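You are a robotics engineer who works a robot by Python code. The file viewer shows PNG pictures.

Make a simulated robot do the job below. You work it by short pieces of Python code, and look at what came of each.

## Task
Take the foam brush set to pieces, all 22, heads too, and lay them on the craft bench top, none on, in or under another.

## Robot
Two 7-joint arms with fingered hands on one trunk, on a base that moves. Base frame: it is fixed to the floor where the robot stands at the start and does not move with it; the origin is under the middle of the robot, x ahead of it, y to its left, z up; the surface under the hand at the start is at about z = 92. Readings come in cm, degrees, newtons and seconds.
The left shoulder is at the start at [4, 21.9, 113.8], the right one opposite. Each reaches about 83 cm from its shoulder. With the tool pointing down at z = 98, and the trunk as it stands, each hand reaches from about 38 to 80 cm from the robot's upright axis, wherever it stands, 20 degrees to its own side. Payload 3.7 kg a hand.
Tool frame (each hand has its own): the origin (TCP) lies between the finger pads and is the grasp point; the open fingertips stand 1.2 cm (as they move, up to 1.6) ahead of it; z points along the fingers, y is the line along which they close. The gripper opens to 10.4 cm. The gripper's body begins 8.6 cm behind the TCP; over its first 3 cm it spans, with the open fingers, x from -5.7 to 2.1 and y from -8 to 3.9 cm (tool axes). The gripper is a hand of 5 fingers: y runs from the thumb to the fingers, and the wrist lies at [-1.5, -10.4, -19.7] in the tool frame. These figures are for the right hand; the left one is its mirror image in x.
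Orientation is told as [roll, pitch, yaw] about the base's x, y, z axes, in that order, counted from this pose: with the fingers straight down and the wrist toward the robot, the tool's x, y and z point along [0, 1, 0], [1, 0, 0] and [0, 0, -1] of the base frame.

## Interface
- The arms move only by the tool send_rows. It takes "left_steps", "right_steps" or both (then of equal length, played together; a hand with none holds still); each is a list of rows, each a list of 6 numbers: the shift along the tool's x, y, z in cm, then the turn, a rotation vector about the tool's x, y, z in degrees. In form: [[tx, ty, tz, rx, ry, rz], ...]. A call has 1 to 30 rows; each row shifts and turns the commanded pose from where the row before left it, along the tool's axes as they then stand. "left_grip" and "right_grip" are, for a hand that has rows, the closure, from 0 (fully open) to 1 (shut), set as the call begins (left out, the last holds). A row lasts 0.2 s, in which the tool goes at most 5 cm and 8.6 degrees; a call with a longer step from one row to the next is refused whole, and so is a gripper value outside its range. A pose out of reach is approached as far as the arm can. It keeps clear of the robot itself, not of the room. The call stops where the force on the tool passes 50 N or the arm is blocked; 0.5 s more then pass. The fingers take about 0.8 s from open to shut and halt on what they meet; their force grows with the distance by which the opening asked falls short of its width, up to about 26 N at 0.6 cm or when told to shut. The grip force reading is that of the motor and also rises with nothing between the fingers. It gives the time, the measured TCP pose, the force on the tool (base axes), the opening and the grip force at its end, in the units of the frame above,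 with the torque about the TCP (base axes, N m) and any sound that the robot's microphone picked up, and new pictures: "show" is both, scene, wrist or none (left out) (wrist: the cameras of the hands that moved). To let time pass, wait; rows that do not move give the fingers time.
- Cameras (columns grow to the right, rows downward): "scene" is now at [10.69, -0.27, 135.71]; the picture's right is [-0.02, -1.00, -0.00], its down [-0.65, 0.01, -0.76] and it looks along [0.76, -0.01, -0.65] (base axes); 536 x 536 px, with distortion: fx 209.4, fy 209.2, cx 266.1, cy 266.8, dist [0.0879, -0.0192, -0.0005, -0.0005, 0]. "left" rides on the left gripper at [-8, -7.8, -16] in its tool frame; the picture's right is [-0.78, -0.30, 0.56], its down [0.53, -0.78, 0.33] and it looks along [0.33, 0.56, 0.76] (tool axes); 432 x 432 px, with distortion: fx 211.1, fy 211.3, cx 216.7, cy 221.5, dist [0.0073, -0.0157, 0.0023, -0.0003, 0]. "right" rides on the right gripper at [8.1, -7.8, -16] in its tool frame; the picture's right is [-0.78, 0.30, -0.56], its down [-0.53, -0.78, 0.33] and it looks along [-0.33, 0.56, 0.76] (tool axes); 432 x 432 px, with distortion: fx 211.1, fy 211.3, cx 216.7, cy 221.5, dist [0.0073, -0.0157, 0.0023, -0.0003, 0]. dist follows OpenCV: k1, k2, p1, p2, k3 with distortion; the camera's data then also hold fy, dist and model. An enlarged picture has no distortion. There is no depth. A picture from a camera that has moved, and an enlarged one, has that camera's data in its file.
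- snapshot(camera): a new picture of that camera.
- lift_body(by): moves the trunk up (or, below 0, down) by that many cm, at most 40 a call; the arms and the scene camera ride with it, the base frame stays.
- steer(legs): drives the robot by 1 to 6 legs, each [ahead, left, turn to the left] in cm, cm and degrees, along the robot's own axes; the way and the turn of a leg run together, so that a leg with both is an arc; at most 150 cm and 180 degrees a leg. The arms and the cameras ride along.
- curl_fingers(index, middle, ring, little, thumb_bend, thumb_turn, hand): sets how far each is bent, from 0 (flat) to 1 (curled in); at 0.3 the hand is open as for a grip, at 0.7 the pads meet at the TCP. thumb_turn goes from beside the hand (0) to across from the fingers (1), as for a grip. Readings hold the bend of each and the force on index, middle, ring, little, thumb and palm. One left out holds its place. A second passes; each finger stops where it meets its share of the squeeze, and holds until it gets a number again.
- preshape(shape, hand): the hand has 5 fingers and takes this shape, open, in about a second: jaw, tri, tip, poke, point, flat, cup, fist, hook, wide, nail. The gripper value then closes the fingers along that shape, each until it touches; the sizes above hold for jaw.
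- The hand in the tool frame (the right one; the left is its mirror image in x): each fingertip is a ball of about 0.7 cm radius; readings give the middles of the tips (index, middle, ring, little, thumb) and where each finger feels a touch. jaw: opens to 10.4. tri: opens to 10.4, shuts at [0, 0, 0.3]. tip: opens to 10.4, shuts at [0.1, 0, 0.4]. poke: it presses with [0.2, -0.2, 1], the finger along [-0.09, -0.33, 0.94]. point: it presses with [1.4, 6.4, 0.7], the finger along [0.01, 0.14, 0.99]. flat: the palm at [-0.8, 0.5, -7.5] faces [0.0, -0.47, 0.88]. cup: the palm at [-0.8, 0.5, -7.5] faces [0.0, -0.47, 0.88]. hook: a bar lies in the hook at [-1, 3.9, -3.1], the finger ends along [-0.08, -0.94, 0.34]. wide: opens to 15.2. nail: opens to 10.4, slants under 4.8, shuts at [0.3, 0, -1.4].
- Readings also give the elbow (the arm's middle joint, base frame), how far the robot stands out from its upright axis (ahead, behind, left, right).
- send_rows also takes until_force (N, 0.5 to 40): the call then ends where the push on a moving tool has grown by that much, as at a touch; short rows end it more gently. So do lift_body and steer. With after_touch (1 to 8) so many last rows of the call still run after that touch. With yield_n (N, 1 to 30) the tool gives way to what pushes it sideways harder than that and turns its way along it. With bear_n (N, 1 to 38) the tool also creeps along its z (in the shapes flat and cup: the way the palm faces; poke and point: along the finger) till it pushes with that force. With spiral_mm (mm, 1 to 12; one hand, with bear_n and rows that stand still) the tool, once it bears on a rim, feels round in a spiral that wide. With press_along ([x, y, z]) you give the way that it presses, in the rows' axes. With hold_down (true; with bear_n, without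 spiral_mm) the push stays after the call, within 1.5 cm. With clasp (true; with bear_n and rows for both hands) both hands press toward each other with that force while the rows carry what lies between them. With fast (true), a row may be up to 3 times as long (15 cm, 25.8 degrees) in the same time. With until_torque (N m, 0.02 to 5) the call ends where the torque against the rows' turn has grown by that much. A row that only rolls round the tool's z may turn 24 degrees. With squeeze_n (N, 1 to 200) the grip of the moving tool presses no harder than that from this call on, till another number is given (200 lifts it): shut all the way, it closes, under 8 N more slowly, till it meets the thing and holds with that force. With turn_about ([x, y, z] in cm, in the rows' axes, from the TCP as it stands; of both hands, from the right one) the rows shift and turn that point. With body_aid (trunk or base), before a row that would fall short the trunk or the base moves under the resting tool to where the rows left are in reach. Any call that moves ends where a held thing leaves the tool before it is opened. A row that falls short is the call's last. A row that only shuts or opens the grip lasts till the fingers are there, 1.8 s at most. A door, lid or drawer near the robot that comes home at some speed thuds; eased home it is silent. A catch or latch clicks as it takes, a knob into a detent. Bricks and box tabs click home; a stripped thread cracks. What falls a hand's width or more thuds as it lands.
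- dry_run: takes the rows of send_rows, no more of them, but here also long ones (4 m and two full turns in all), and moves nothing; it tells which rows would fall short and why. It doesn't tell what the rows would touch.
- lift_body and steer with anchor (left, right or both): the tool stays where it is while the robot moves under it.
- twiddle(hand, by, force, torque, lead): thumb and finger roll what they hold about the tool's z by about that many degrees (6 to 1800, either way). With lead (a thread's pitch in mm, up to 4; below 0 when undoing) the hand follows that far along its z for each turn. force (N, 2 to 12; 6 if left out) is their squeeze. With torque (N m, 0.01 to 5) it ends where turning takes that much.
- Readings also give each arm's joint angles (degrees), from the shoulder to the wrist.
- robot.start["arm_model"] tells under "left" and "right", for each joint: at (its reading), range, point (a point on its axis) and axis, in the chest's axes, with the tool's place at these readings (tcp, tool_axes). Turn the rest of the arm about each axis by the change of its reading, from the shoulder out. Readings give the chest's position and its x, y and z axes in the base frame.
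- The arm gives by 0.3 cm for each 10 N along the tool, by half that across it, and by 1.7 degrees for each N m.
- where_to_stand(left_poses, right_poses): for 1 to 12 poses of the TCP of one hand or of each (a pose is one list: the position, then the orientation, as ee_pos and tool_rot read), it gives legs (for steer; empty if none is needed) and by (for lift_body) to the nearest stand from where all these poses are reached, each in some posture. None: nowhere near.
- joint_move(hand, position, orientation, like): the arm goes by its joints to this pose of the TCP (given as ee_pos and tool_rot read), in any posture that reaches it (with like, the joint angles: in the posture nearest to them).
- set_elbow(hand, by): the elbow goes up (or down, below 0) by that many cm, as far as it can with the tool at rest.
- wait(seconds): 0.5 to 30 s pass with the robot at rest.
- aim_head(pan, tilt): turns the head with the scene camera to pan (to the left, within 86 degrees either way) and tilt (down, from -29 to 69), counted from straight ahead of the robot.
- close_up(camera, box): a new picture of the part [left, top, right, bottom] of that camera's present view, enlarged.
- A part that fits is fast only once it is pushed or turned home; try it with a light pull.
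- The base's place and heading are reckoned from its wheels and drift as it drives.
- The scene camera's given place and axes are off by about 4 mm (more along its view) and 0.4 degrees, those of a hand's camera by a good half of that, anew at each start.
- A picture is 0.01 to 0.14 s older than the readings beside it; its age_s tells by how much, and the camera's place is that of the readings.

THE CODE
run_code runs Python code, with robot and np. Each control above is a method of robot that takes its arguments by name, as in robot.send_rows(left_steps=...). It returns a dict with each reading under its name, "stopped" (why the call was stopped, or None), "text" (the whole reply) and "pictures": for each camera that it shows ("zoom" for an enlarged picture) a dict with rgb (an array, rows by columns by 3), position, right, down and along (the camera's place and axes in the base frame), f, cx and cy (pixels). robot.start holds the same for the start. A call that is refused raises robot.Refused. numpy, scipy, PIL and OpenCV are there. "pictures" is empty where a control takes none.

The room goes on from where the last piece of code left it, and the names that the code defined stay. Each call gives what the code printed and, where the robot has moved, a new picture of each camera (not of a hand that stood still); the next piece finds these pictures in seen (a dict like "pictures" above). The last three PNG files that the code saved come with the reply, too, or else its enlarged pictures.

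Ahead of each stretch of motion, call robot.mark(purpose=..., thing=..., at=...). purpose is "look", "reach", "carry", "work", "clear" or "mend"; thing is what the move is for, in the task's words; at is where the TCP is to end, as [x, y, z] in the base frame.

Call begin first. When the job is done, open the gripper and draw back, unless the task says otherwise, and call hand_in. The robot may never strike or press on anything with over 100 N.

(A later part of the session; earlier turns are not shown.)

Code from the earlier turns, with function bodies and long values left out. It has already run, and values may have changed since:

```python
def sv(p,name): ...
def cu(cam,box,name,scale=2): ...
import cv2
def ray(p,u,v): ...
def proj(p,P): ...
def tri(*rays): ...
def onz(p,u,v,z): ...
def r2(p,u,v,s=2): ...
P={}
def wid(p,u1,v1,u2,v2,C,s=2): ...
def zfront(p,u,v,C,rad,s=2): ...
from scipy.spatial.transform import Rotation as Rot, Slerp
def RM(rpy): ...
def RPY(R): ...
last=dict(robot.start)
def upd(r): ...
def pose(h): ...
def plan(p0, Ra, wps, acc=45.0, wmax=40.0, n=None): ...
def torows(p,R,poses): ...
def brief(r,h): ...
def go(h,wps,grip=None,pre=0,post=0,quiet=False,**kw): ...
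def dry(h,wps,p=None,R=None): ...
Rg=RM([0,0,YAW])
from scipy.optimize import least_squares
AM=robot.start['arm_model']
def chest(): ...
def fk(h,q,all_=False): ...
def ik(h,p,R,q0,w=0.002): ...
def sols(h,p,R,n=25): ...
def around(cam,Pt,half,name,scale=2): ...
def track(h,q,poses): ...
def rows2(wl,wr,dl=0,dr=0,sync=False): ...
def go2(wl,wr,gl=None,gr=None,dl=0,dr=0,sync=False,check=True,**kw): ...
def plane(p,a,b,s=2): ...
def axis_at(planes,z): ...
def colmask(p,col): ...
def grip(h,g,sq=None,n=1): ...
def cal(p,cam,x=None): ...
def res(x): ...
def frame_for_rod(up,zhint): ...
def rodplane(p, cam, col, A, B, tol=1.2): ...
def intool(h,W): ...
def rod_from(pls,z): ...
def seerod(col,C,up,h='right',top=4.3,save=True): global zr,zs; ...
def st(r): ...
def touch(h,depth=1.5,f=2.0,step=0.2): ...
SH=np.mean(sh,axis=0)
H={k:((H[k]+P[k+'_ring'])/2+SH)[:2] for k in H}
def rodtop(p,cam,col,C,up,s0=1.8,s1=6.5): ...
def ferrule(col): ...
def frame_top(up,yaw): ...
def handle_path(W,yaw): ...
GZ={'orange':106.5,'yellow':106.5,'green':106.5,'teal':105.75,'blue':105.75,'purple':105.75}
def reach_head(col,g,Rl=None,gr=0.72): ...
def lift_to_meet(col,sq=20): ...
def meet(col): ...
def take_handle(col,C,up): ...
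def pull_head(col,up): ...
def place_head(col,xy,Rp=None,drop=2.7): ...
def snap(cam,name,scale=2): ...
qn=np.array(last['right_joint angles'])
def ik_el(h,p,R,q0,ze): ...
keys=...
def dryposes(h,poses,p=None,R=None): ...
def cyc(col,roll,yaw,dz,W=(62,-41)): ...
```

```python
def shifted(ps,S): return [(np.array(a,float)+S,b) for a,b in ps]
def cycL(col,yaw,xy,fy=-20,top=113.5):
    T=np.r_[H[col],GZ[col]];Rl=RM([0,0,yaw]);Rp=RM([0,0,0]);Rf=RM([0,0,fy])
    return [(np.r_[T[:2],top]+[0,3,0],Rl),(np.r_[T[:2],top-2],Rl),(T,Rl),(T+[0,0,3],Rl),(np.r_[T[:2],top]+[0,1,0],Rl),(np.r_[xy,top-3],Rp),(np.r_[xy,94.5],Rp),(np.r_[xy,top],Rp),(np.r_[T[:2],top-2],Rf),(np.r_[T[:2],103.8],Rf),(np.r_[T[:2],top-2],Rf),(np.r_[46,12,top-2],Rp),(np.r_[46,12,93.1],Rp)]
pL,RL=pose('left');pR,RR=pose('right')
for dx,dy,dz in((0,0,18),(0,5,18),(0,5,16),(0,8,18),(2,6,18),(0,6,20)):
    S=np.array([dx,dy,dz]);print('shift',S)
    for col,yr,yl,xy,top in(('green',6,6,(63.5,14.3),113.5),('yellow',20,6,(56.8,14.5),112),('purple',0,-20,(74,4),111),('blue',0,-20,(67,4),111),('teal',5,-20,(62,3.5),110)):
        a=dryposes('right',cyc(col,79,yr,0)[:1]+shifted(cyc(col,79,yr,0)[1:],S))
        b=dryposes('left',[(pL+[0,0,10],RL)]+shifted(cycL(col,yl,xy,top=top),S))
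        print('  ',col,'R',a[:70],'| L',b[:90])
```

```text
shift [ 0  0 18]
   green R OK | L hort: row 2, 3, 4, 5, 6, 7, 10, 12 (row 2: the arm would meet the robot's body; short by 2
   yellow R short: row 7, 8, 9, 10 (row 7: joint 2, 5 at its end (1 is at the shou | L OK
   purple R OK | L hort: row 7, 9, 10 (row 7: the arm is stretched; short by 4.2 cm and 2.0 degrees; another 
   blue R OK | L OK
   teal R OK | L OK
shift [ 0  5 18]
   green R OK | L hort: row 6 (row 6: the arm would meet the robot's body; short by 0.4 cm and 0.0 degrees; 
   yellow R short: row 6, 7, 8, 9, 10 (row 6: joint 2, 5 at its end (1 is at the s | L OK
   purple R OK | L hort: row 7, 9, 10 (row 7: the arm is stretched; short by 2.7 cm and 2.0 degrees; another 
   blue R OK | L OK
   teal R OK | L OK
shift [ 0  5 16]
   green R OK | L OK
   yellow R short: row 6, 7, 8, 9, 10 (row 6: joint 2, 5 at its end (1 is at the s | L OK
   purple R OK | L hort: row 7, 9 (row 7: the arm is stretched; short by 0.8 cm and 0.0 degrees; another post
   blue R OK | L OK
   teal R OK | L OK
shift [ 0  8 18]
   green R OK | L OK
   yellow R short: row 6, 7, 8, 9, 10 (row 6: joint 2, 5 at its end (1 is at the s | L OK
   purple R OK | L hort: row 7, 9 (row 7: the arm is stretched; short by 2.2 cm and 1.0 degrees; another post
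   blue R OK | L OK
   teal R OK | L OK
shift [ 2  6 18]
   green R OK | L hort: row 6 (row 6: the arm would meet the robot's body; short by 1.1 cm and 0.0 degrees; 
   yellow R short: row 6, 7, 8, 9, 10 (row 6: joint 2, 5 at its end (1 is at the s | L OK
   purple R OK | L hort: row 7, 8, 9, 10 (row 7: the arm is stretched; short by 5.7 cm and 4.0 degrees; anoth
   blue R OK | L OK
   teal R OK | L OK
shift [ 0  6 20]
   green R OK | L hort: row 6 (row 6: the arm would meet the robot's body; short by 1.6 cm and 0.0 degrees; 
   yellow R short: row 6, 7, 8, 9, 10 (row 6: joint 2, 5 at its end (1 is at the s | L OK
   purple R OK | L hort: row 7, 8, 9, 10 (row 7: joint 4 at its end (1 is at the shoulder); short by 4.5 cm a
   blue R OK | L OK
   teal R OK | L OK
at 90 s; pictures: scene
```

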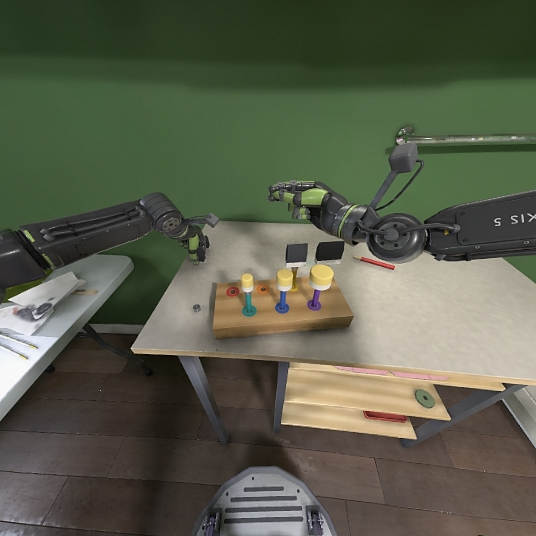

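```python
Rr=RM([84,0,4])
robot.mark(purpose='reach',thing='green brush',at=[55.2,-21.5,100.7])
p,R=pose('left')
wl=[(p+[0,0,8],None,12,3),(np.array([58,2,131.5]),Rg,24,0)]
wr=[(np.array([55.8,-22,118.3]),Rr,15,0)]
r=go2(wl,wr,gl=0.62,gr=0.72,sync=True)
r=upd(robot.steer(legs=[[0,-8,0]]));brief(r,'left');brief(r,'right');print(r['robot x, y, heading'])
r=upd(robot.lift_body(by=-17));brief(r,'left');brief(r,'right');print(r['chest position'],r['stands out'],r['left_elbow'],r['right_elbow'],r['right_joint angles'],r['left_joint angles'])
zs=around('scene',[51,-10,99],110,'b.png')
q=cal(zs,'scene')
for k in('blk_back_left','blk_front_left','blk_front_right','red_ring','orange_ring','teal_ring','blue_ring','purple_ring','ye_top_l','gr_top_r'):print(k,proj(q,P[k]+SH)*2+0.5)
```

```text
left t 94.0 stop None pos [57.79, 1.99, 131.64] rot [-0.2, -0.2, 5.8] F [-0.9, 0.4, 1.8] w 4.0 gf 0.1 ff [0.0, 0.0, 0.1, 0.0, 0.0, 0.1]
right t 94.0 stop None pos [55.86, -22.16, 118.33] rot [83.9, 0.1, 3.9] F [0.1, -0.1, -0.2] w 2.64 gf 0.0 ff [0.1, 0.0, 0.0, 0.0, 0.0, 0.0]
left t 95.7 stop None pos [57.8, -6.31, 131.5] rot [-0.2, -0.1, 5.8] F [0.3, 0.0, 0.0] w 4.0 gf 0.0 ff [0.0, 0.0, 0.0, 0.0, 0.1, 0.0]
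right t 95.7 stop None pos [55.77, -30.38, 118.19] rot [83.9, 0.1, 3.8] F [-0.2, -0.3, -0.1] w 2.64 gf 0.0 ff [0.0, 0.1, 0.1, 0.0, 0.0, 0.0]
[6.02, -13.73, -0.1]
left t 98.4 stop None pos [57.88, -6.17, 114.84] rot [-0.2, -0.1, 5.8] F [-0.9, 1.4, -0.2] w 4.0 gf 0.1 ff [0.0, 0.0, 0.0, 0.1, 0.1, 0.2]
right t 98.4 stop None pos [55.73, -30.24, 101.32] rot [83.8, 0.2, 4.0] F [-0.5, -0.5, -0.6] w 2.64 gf 0.1 ff [0.0, 0.0, 0.0, 0.0, 0.1, 0.0]
[5.96, -14.13, 96.57] [58.2, 43.5, 35.0, 58.3] [32.96, 13.96, 117.43] [21.28, -65.34, 101.3] [-65.8, 109.2, 70.8, 106.1, -7.4, 23.8, -168.6] [131.7, 14.6, -82.4, 60.4, 87.3, -102.3, 50.5]
blk_back_left [162.26 531.88]
blk_front_left [ 59.74 743.38]
blk_front_right [987.94 675.89]
red_ring [248.05 568.4 ]
orange_ring [441.05 557.25]
teal_ring [323.75 657.31]
blue_ring [539.78 643.71]
purple_ring [745.99 628.51]
ye_top_l [552.52 198.08]
gr_top_r [924.77 185.76]
at 98 s; pictures: scene, right, left, b.png
```

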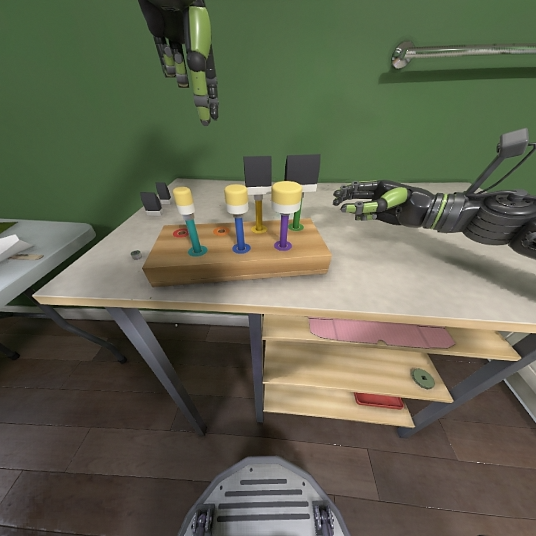

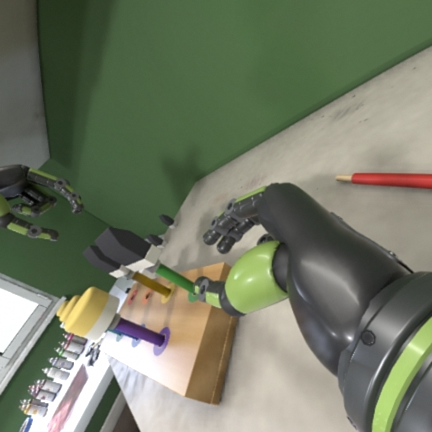

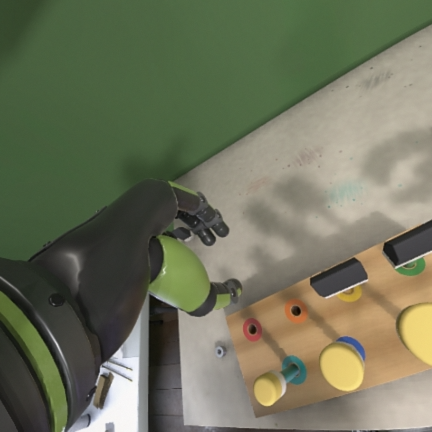

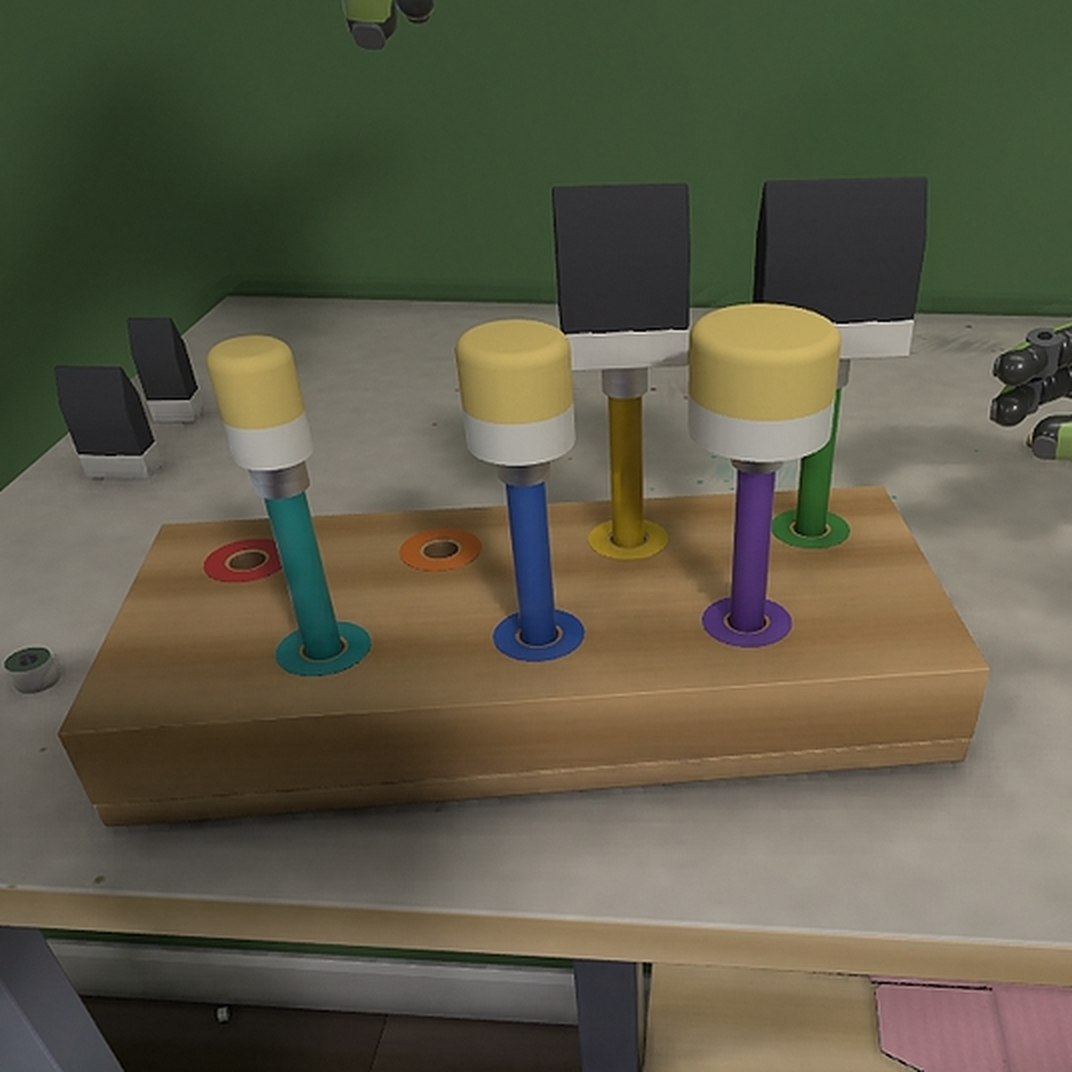

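```python
print('floor ferrule',onz(q,223/2,1015/2,0.7))
z1=cu('scene',[135,295,205,365],'a.png')
zl=around('left',[51,-12,102],130,'c.png');ql=cal(zl,'left')
zr=around('right',[52,-18,101],110,'d.png');qr=cal(zr,'right')
for k,uv in {'blk_back_left':(161,526),'blk_front_left':(59,735),'blk_front_right':(989,667),'red_ring':(247,559),'orange_ring':(440,549),'teal_ring':(323,648),'blue_ring':(539,634),'purple_ring':(747,621),'yellow_ring':(628,538),'green_ring':(812,528)}.items():
    print(k,onz(q,(uv[0]-.5)/2,(uv[1]-.5)/2,96.1)-P[k]-SH, proj(ql,P[k]+SH)*2+.5,proj(qr,P[k]+SH)*2+.5)
print(dryposes('right',cyc('green',84,4,0)[2:]))
print(dryposes('right',cyc('green',84,-8,0)[2:]))
print(dryposes('left',cycL('green',6,(63.5,14.3))))
```

```text
floor ferrule [97.52 41.37  0.7 ]
blk_back_left [ 0.52  0.23 -0.  ] [167.73 460.44] [396.35 380.7 ]
blk_front_left [ 0.43  0.21 -0.01] [263.98 775.59] [261.44 634.61]
blk_front_right [ 0.6  -0.21 -0.06] [1176.9   539.53] [599.24 814.65]
red_ring [0.72 0.24 0.01] [252.61 497.66] [393.88 432.53]
orange_ring [0.65 0.13 0.01] [388.74 439.66] [453.39 426.1 ]
teal_ring [ 0.67  0.19 -0.07] [383.17 625.95] [351.74 567.17]
blue_ring [0.58 0.07 0.03] [556.72 565.82] [420.06 580.14]
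purple_ring [ 0.53 -0.08 -0.03] [766.43 496.61] [509.89 599.19]
yellow_ring [0.65 0.02 0.09] [549.04 370.44] [534.65 417.44]
green_ring [ 0.67 -0.24 -0.09] [740.1  289.58] [639.77 404.55]
OK
OK
OK
at 98 s; pictures: scene, a.png, c.png, d.png
```

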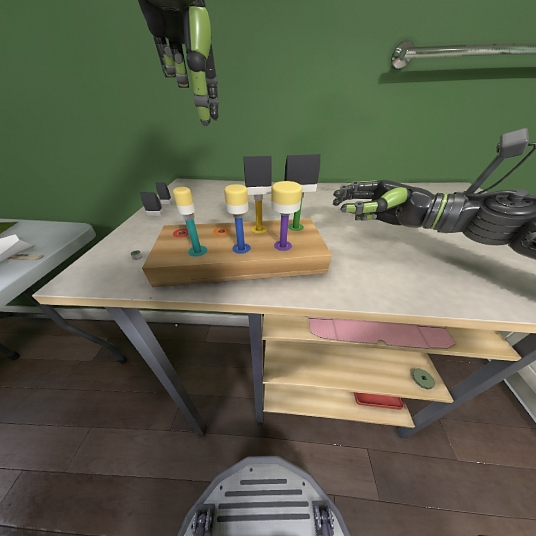

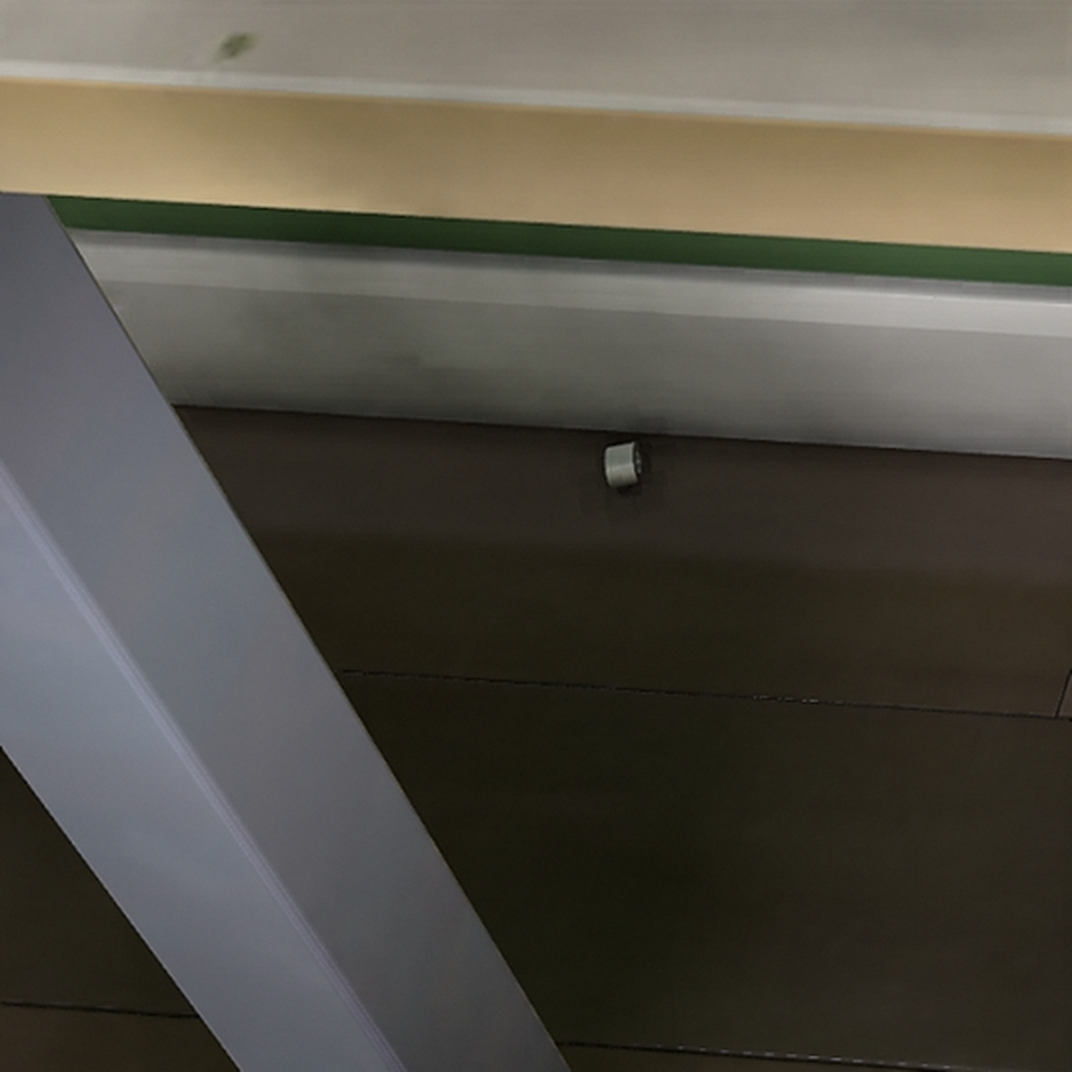

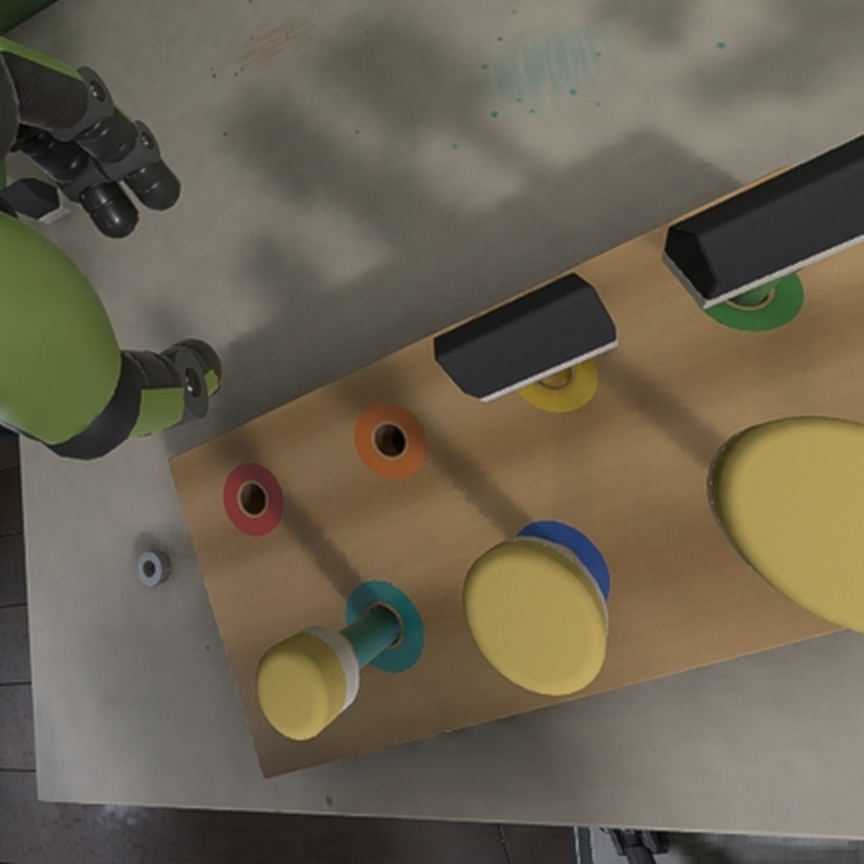

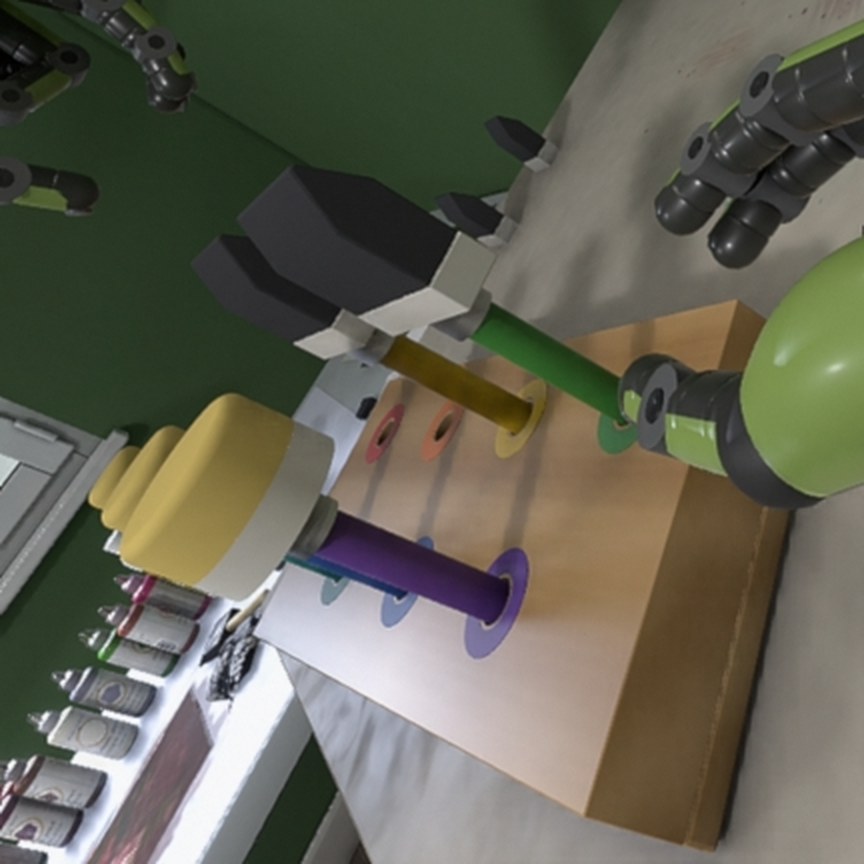

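```python
for k in P:
    if k.endswith('_ring') or k.startswith('blk'): P[k][2]=96.1
ob=[(q,k,uv) for k,uv in {'blk_back_left':(161,526),'blk_front_left':(59,735),'blk_front_right':(989,667),'red_ring':(247,559),'orange_ring':(440,549),'teal_ring':(323,648),'blue_ring':(539,634),'purple_ring':(747,621),'yellow_ring':(628,538),'green_ring':(812,528),'ye_top_l':(552,186),'gr_top_r':(927,177)}.items()]
ob+=[(ql,k,uv) for k,uv in {'blk_back_left':(168,459),'blk_front_left':(265,778),'red_ring':(253,499),'orange_ring':(390,440),'teal_ring':(385,626),'ye_plate_bl':(483,402),'ye_plate_br':(616,347)}.items()]
ob+=[(qr,k,uv) for k,uv in {'red_ring':(384,433),'orange_ring':(442,431),'yellow_ring':(521,419),'purple_ring':(497,603),'blk_front_right':(587,813),'blk_front_left':(255,636),'gr_plate_br':(467,312)}.items()]
def f(x):
    out=[]
    for c,k,uv in ob:
        o,d=r2(c,*uv);out+=list(np.cross(P[k]+x-o,d))
    return np.array(out)
s=least_squares(f,SH,loss='soft_l1',f_scale=0.1);print(s.x,SH);print(np.linalg.norm(s.fun.reshape(-1,3),axis=1))
print(last['chest axes'],q['position'])
```

```text
[-0.25  0.08  0.42] [-0.16  0.14  0.  ]
[0.07 0.1  0.15 0.07 0.04 0.11 0.07 0.05 0.07 0.05 0.05 0.13 0.22 0.19 0.13 0.1  0.17 0.05 0.07 0.15 0.32 0.21 0.14 0.08 0.13 0.43]
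[[1.0, -0.0027, -0.0012], [0.0027, 1.0, 0.0013], [0.0012, -0.0013, 1.0]] [ 16.24 -14.57 118.73]
at 98 s; pictures: none, as the robot has not moved
```

```python
ZO=0.42
H={k:H[k]+(s.x-SH)[:2] for k in H};SH=s.x.copy()
GZ['green']=106.9;GZ['yellow']=106.7
col='green';RS=RM([84,0,2])
TL=np.r_[H[col],GZ[col]+ZO]+0.05*Rg[:,0];TR=np.r_[H[col],100.6+ZO]
robot.mark(purpose='reach',thing='head and handle of the green brush',at=TL.tolist())
hdir=RS[:,2]*[1,1,0];hdir/=np.linalg.norm(hdir)
wl=[(np.r_[TL[:2],114.5],Rg,18,3),(TL,Rg,9,0)]
wr=[(TR-hdir*2.6,RS,6,0)]
r=go2(wl,wr,sync=True)
def seerod2(col,C,up,top=1.9,bot=4.0):
    global zs,zr,zl
    zs=around('scene',C,50,'b.png');zr=around('right',C+up*1,90,'a.png')
    pls=[rodplane(zs,'scene',col,C+up*top,C-up*bot,tol=0.8),rodplane(zr,'right',col,C+up*top,C-up*1.5,tol=0.8)]
    if any(x is None for x in pls): return C,up,None
    C,up=rod_from(pls,C[2]);p,R=pose('right')
    a=R.T@(C-p);d=R.T@up;a=a-d*a[0]/d[0]
    print('rod',C,up,'in tool',a,d);return C,up,a
C,up,a=seerod2(col,TR,np.array([0,0,1.]))
zl=around('left',TL,90,'c.png');print(r['right_joint angles'],r['right_elbow'])
```

```text
left t 100.7 stop None pos [55.04, -21.53, 107.08] rot [0.0, 0.1, 6.2] F [-0.5, 0.1, 0.0] w 4.0 gf 0.0 ff [0.0, 0.1, 0.0, 0.0, 0.1, 0.1]
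right t 100.7 stop None pos [55.1, -24.3, 101.09] rot [84.1, -0.5, 1.9] F [0.2, 0.4, 1.1] w 2.64 gf 0.0 ff [0.1, 0.0, 0.0, 0.1, 0.0, 0.1]
scene few points 0
right few points 0
[-65.1, 114.7, 69.7, 113.6, -8.1, 9.0, -166.1] [23.6, -64.07, 102.0]
at 101 s; pictures: scene, right, left, b.png, a.png, c.png
```

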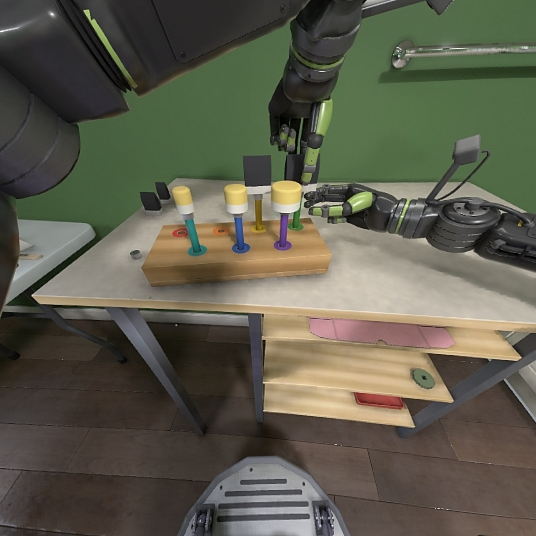

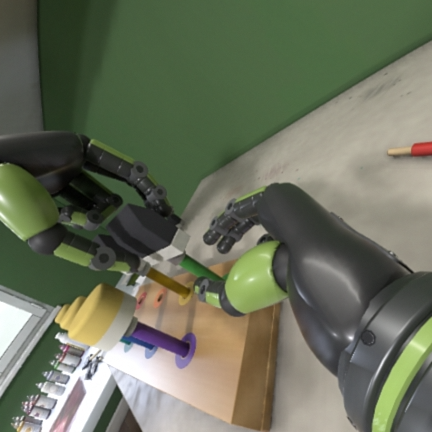

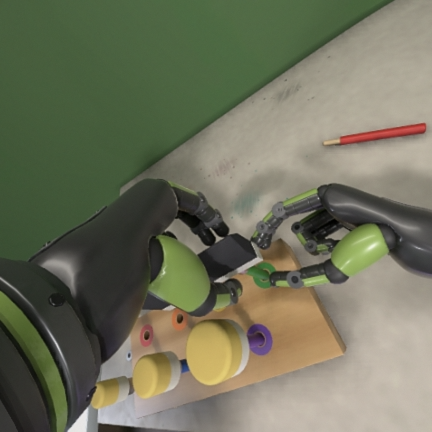

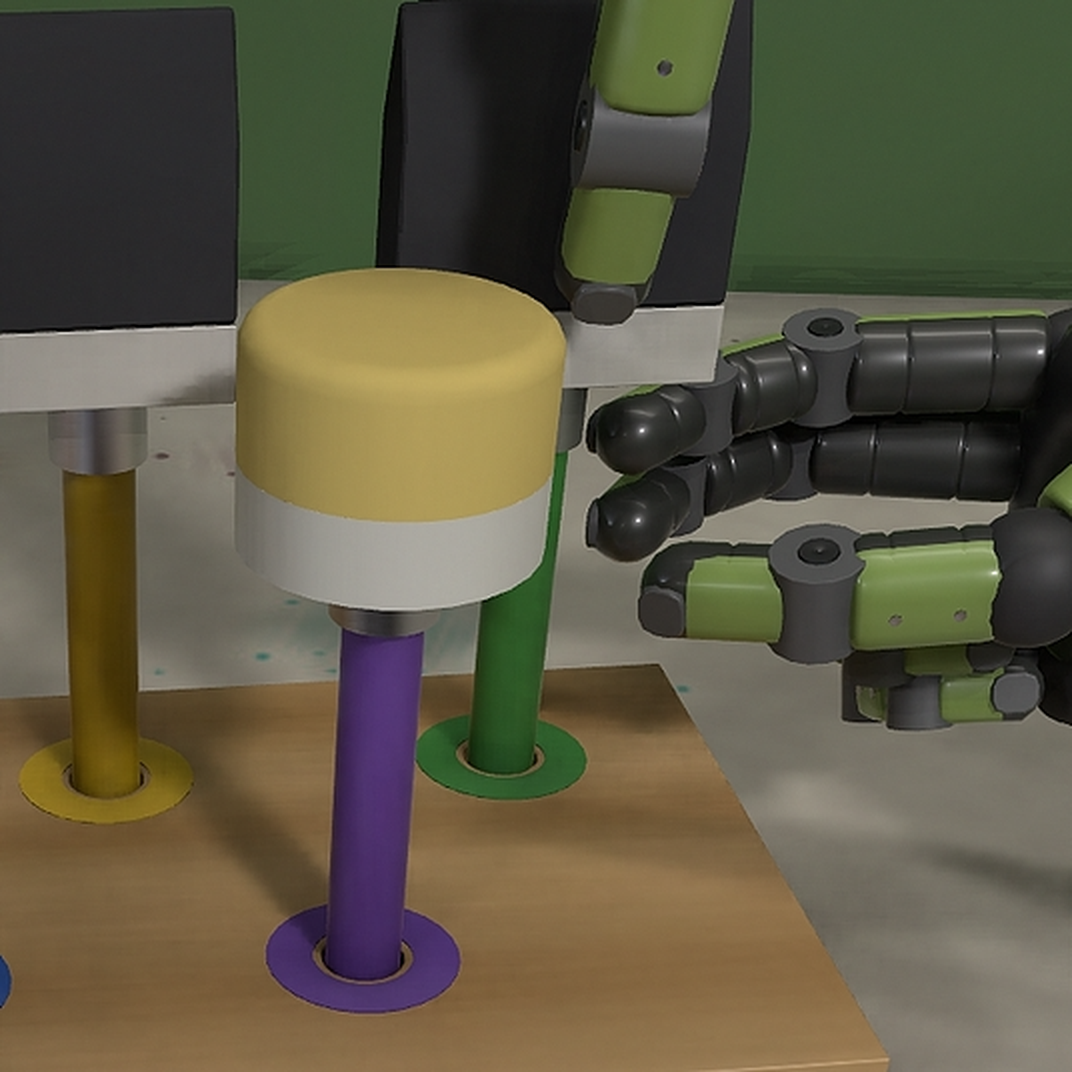

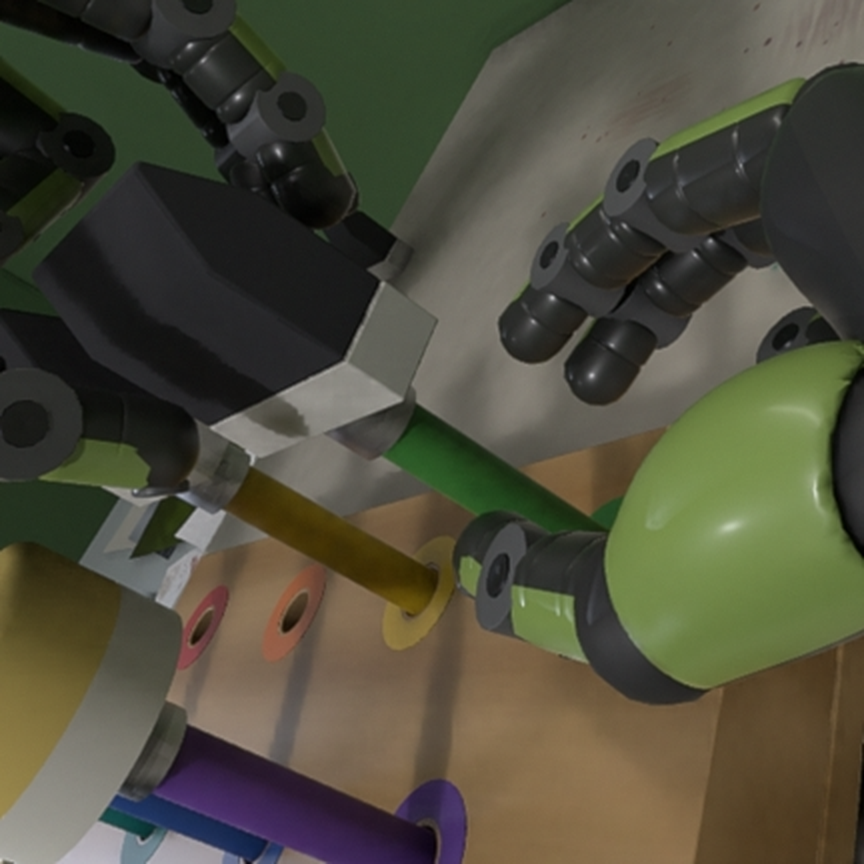

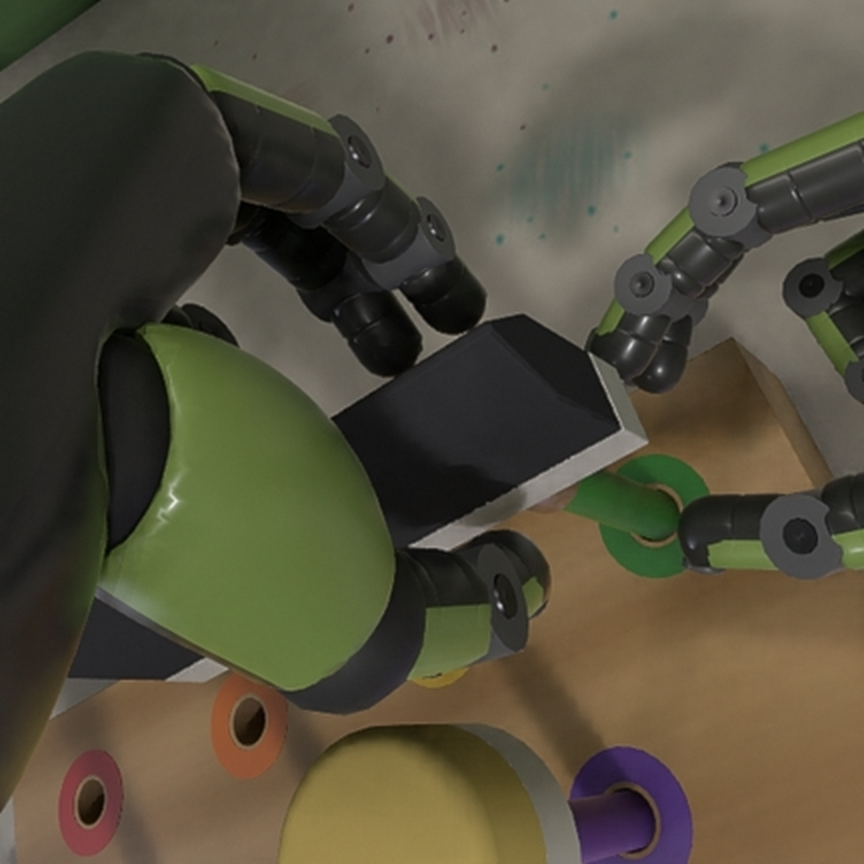

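```python
hs=cv2.cvtColor(zs['rgb'],cv2.COLOR_RGB2HSV);hr=cv2.cvtColor(zr['rgb'],cv2.COLOR_RGB2HSV)
print('green',[hs[340,x].tolist() for x in(239,245,255,265,268)],[hr[232,235].tolist(),hr[240,228].tolist()],'wall',hs[80,150].tolist(),hs[100,450].tolist())
print('yellow',[hs[300,x].tolist() for x in(36,45,55,66)],hr[270,165].tolist(),'wood',hs[360,100].tolist(),hs[450,100].tolist(),hr[380,300].tolist(),hr[300,200].tolist())
print('purple',[hs[390,x].tolist() for x in(170,180,190,204)],hr[405,150].tolist())
r=upd(robot.send_rows(left_steps=[[0.]*6],left_grip=1.0,squeeze_n=18));brief(r,'left');print(r.get('left_touch'))
```

```text
green [[47, 164, 56], [55, 151, 76], [56, 145, 86], [55, 143, 82], [53, 142, 81]] [[54, 157, 60], [56, 149, 82]] wall [51, 87, 82] [50, 85, 81]
yellow [[21, 213, 78], [22, 218, 90], [22, 231, 75], [21, 176, 74]] [22, 235, 65] wood [19, 145, 79] [17, 119, 129] [18, 111, 140] [23, 220, 103]
purple [[138, 127, 70], [133, 133, 107], [133, 142, 113], [136, 118, 95]] [136, 137, 67]
left t 102.2 stop None pos [55.04, -21.52, 107.12] rot [0.0, 0.1, 6.2] F [0.2, 0.0, 0.8] w 1.25 gf 17.8 ff [4.8, 4.9, 0.0, 0.0, 9.6, 0.1]
[[-0.9, 0.83, 0.46], [0.82, 0.67, 0.33], None, None, [-0.03, -1.06, 0.27]]
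at 102 s; pictures: scene, left
```

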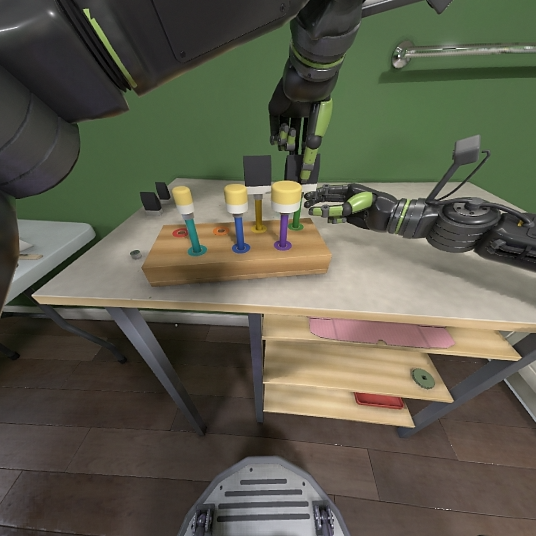

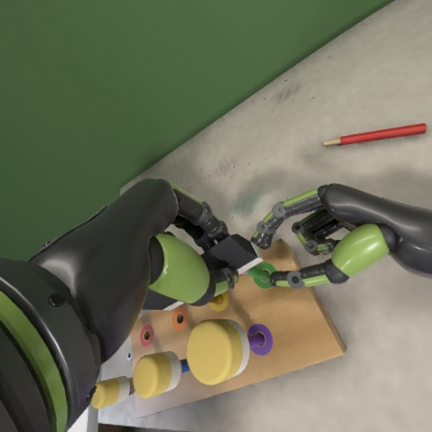

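```python
def colmask(p,col):
    hsv=cv2.cvtColor(p['rgb'],cv2.COLOR_RGB2HSV).astype(int);h,s,v=hsv[...,0],hsv[...,1],hsv[...,2]
    lim={'red':(172,186,120),'orange':(7,17,150),'yellow':(19,30,172),'green':(43,72,105),'teal':(74,98,95),'blue':(102,122,95),'purple':(124,150,75)}[col]
    hh=np.where(h<7,h+180,h)
    return (hh>=lim[0])&(hh<=lim[1])&(s>lim[2])&(v>22)
C,up,a=seerod2(col,TR,np.array([0,0,1.]))
qs=cal(zs,'scene');qr=cal(zr,'right');zl=around('left',TL,90,'c.png');ql=cal(zl,'left')
p,R=pose('right')
for i in(0,1,4):
    t=p+R@np.array(last['right_fingertips'][i]);print(t,proj(qs,t)*2+.5,proj(qr,t)*2+.5,proj(ql,t)*2+.5)
g=np.r_[H['green'],96.1+ZO];print(g,proj(qs,g)*2+.5,proj(ql,g)*2+.5)
```

```text
scene 10 w 1.24 rms 0.005
right 19 w 1.15 rms 0.012
rod [ 54.81 -21.5  101.02] [0.01 0.   1.  ] in tool [ 0.   -0.2   2.82] [ 0.99  0.01 -0.1 ]
[ 57.23 -23.65 101.96] [625.31 434.83] [521.96 332.12] [620.11 363.63]
[ 57.2  -23.93 100.2 ] [628.23 525.64] [591.34 376.54] [659.57 378.46]
[ 52.9  -24.09 101.07] [685.51 583.33] [488.97 552.75] [715.72 542.05]
[ 55.09 -21.6   96.52] [503.13 753.24] [660.06 514.47]
at 102 s; pictures: b.png, a.png, c.png
```

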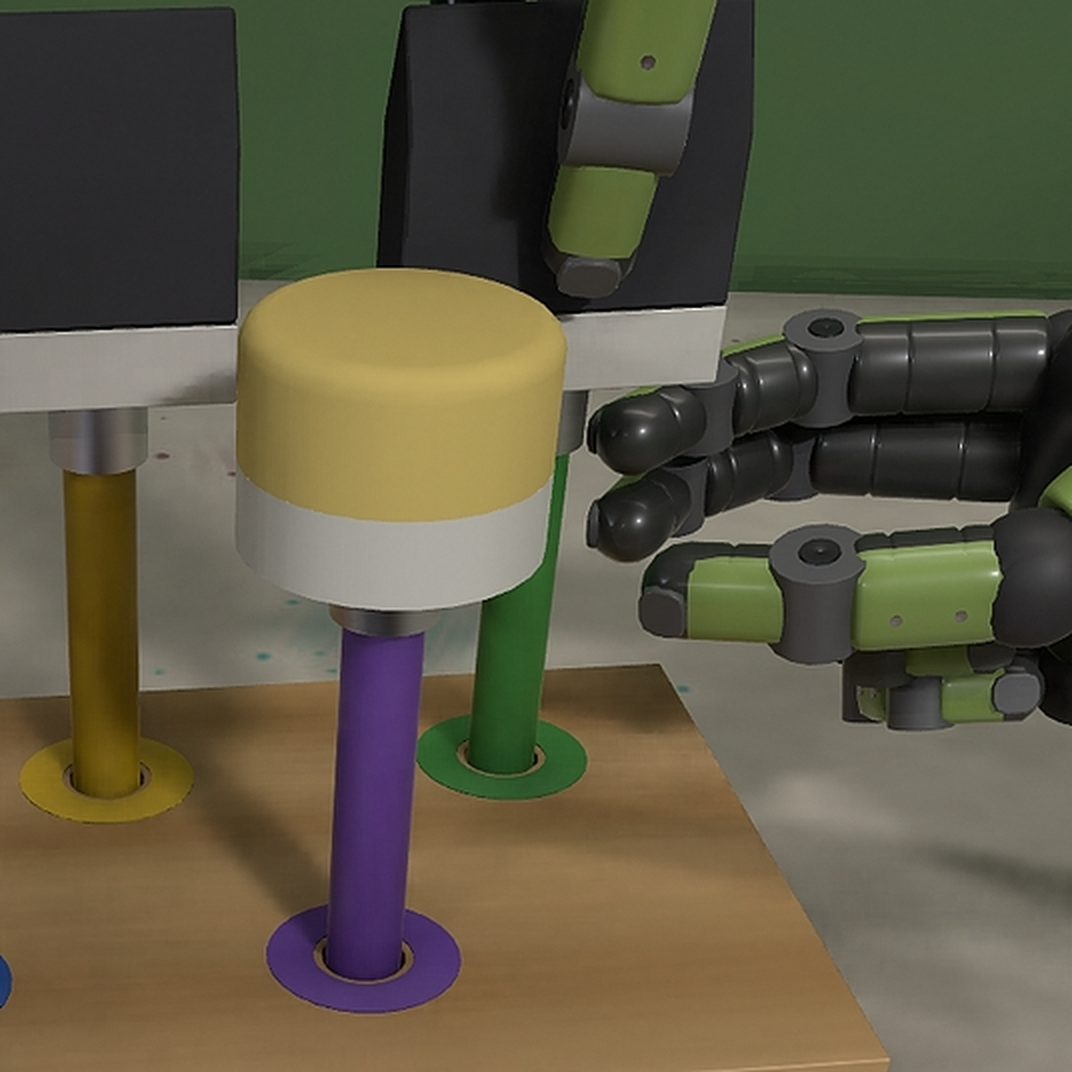

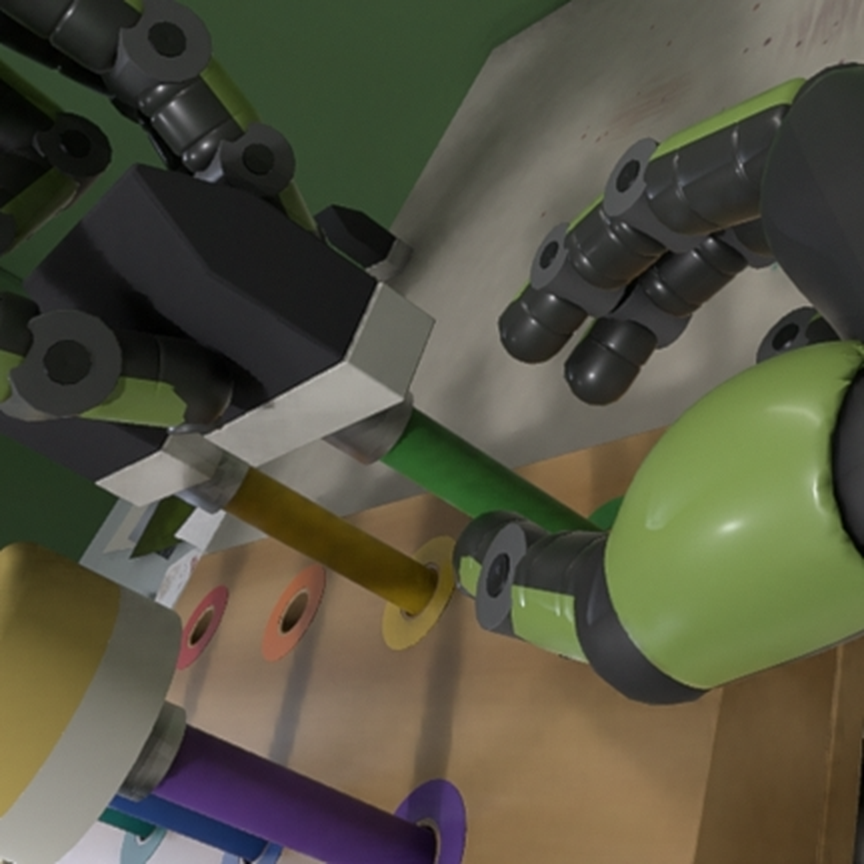

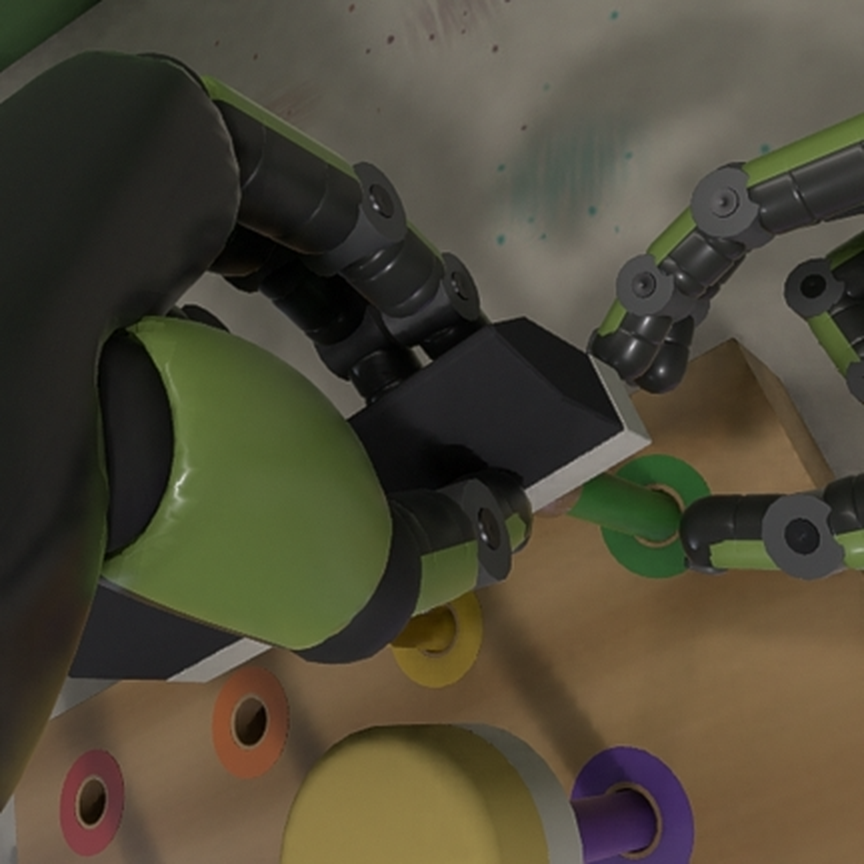

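```python
def take_in_stand(col,C,up,sq=20):
    p,R=pose('right');Cc=C+up*((p[2]-C[2])/up[2])
    hd=RS[:,2]*[1,1,0];hd/=np.linalg.norm(hd)
    T=Cc-0.25*hd
    robot.mark(purpose='reach',thing='handle of the %s brush'%col,at=T.tolist())
    r=go('right',[(T,RS,5,0)])
    if r['stopped']:raise RuntimeError('stopped')
    C,up,a=seerod2(col,C,up)
    if a is not None and not(0.1<a[2]<0.4 and abs(a[1])<0.35):
        p,R=pose('right');go('right',[(p+R@np.array([0,a[1],a[2]-0.25]),None,3,0)])
        C,up,a=seerod2(col,C,up)
    r=upd(robot.send_rows(right_steps=[[0.]*6]*2,right_grip=1.0,squeeze_n=sq));st(r)
    tz=[t[2] for t in (r.get('right_touch') or []) if t]
    if r['right_grip_width']<0.5 or len(tz)<3 or not 0.17<np.mean(tz)<0.5: raise RuntimeError('poor grip')
    return C,up
def pull_head(col,up):
    p,R=pose('left')
    robot.mark(purpose='work',thing='head of the %s brush'%col,at=(p+up*2.2).tolist())
    d=R.T@up
    rows=[(d*s).tolist()+[0,0,0] for s in [0.2,0.25,0.25,0.25,0.25,0.3,0.35,0.35]]
    r=upd(robot.send_rows(left_steps=rows,until_force=14));st(r)
    return r
C,up=take_in_stand(col,C,up)
r=pull_head(col,np.array([0,0,1.]))
C,up,a=seerod2(col,C,up)
```

```text
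right t 103.4 stop None pos [54.86, -21.74, 100.96] rot [84.1, 0.1, 2.0] F [0.0, 0.3, -0.6] w 2.64 gf 0.2 ff [0.1, 0.0, 0.0, 0.0, 0.1, 0.0]
scene 6 w 1.14 rms 0.008
right 16 w 1.16 rms 0.013
rod [ 54.85 -21.46 101.02] [0.01 0.   1.  ] in tool [ 0.   -0.    0.28] [ 0.99  0.01 -0.1 ]
t 105.6 None | L [55.04, -21.54, 107.11] [0.36, -0.37, 0.01] [8.7, 8.7, 0.0, 0.1, 17.0, 0.0] | R [54.84, -21.74, 100.96] [-0.62, 0.51, -0.04] 0.62 [9.5, 9.5, 0.0, 0.1, 19.3, 0.0]
   Rtips [[0.9, 1.04, 0.35], [-0.77, 1.14, 0.39], [0.0, -1.11, 0.31]] touch [[0.74, 0.61, 0.31], [-0.8, 0.68, 0.37], None, None, [0.01, -0.63, 0.35]] []
t 107.5 None | L [54.97, -21.56, 109.29] [-0.1, 0.5, 0.0] [8.0, 8.9, 0.0, 0.0, 17.1, 0.0] | R [54.98, -21.82, 101.04] [-1.5, 1.0, 0.4] 0.61 [9.7, 9.5, 0.1, 0.0, 19.6, 0.0]
   Rtips [[0.9, 1.04, 0.35], [-0.77, 1.14, 0.39], [0.0, -1.11, 0.31]] touch [[0.87, 0.64, 0.22], [-0.85, 0.8, 0.4], None, None, [0.0, -0.62, 0.34]] ['heard: pop']
scene 8 w 1.18 rms 0.01
right 10 w 1.17 rms 0.031
rod [ 54.94 -21.6  101.02] [0.01 0.   1.  ] in tool [ 0.   -0.03  0.22] [ 1.    0.01 -0.1 ]
at 108 s; pictures: scene, right, left, b.png, a.png
```

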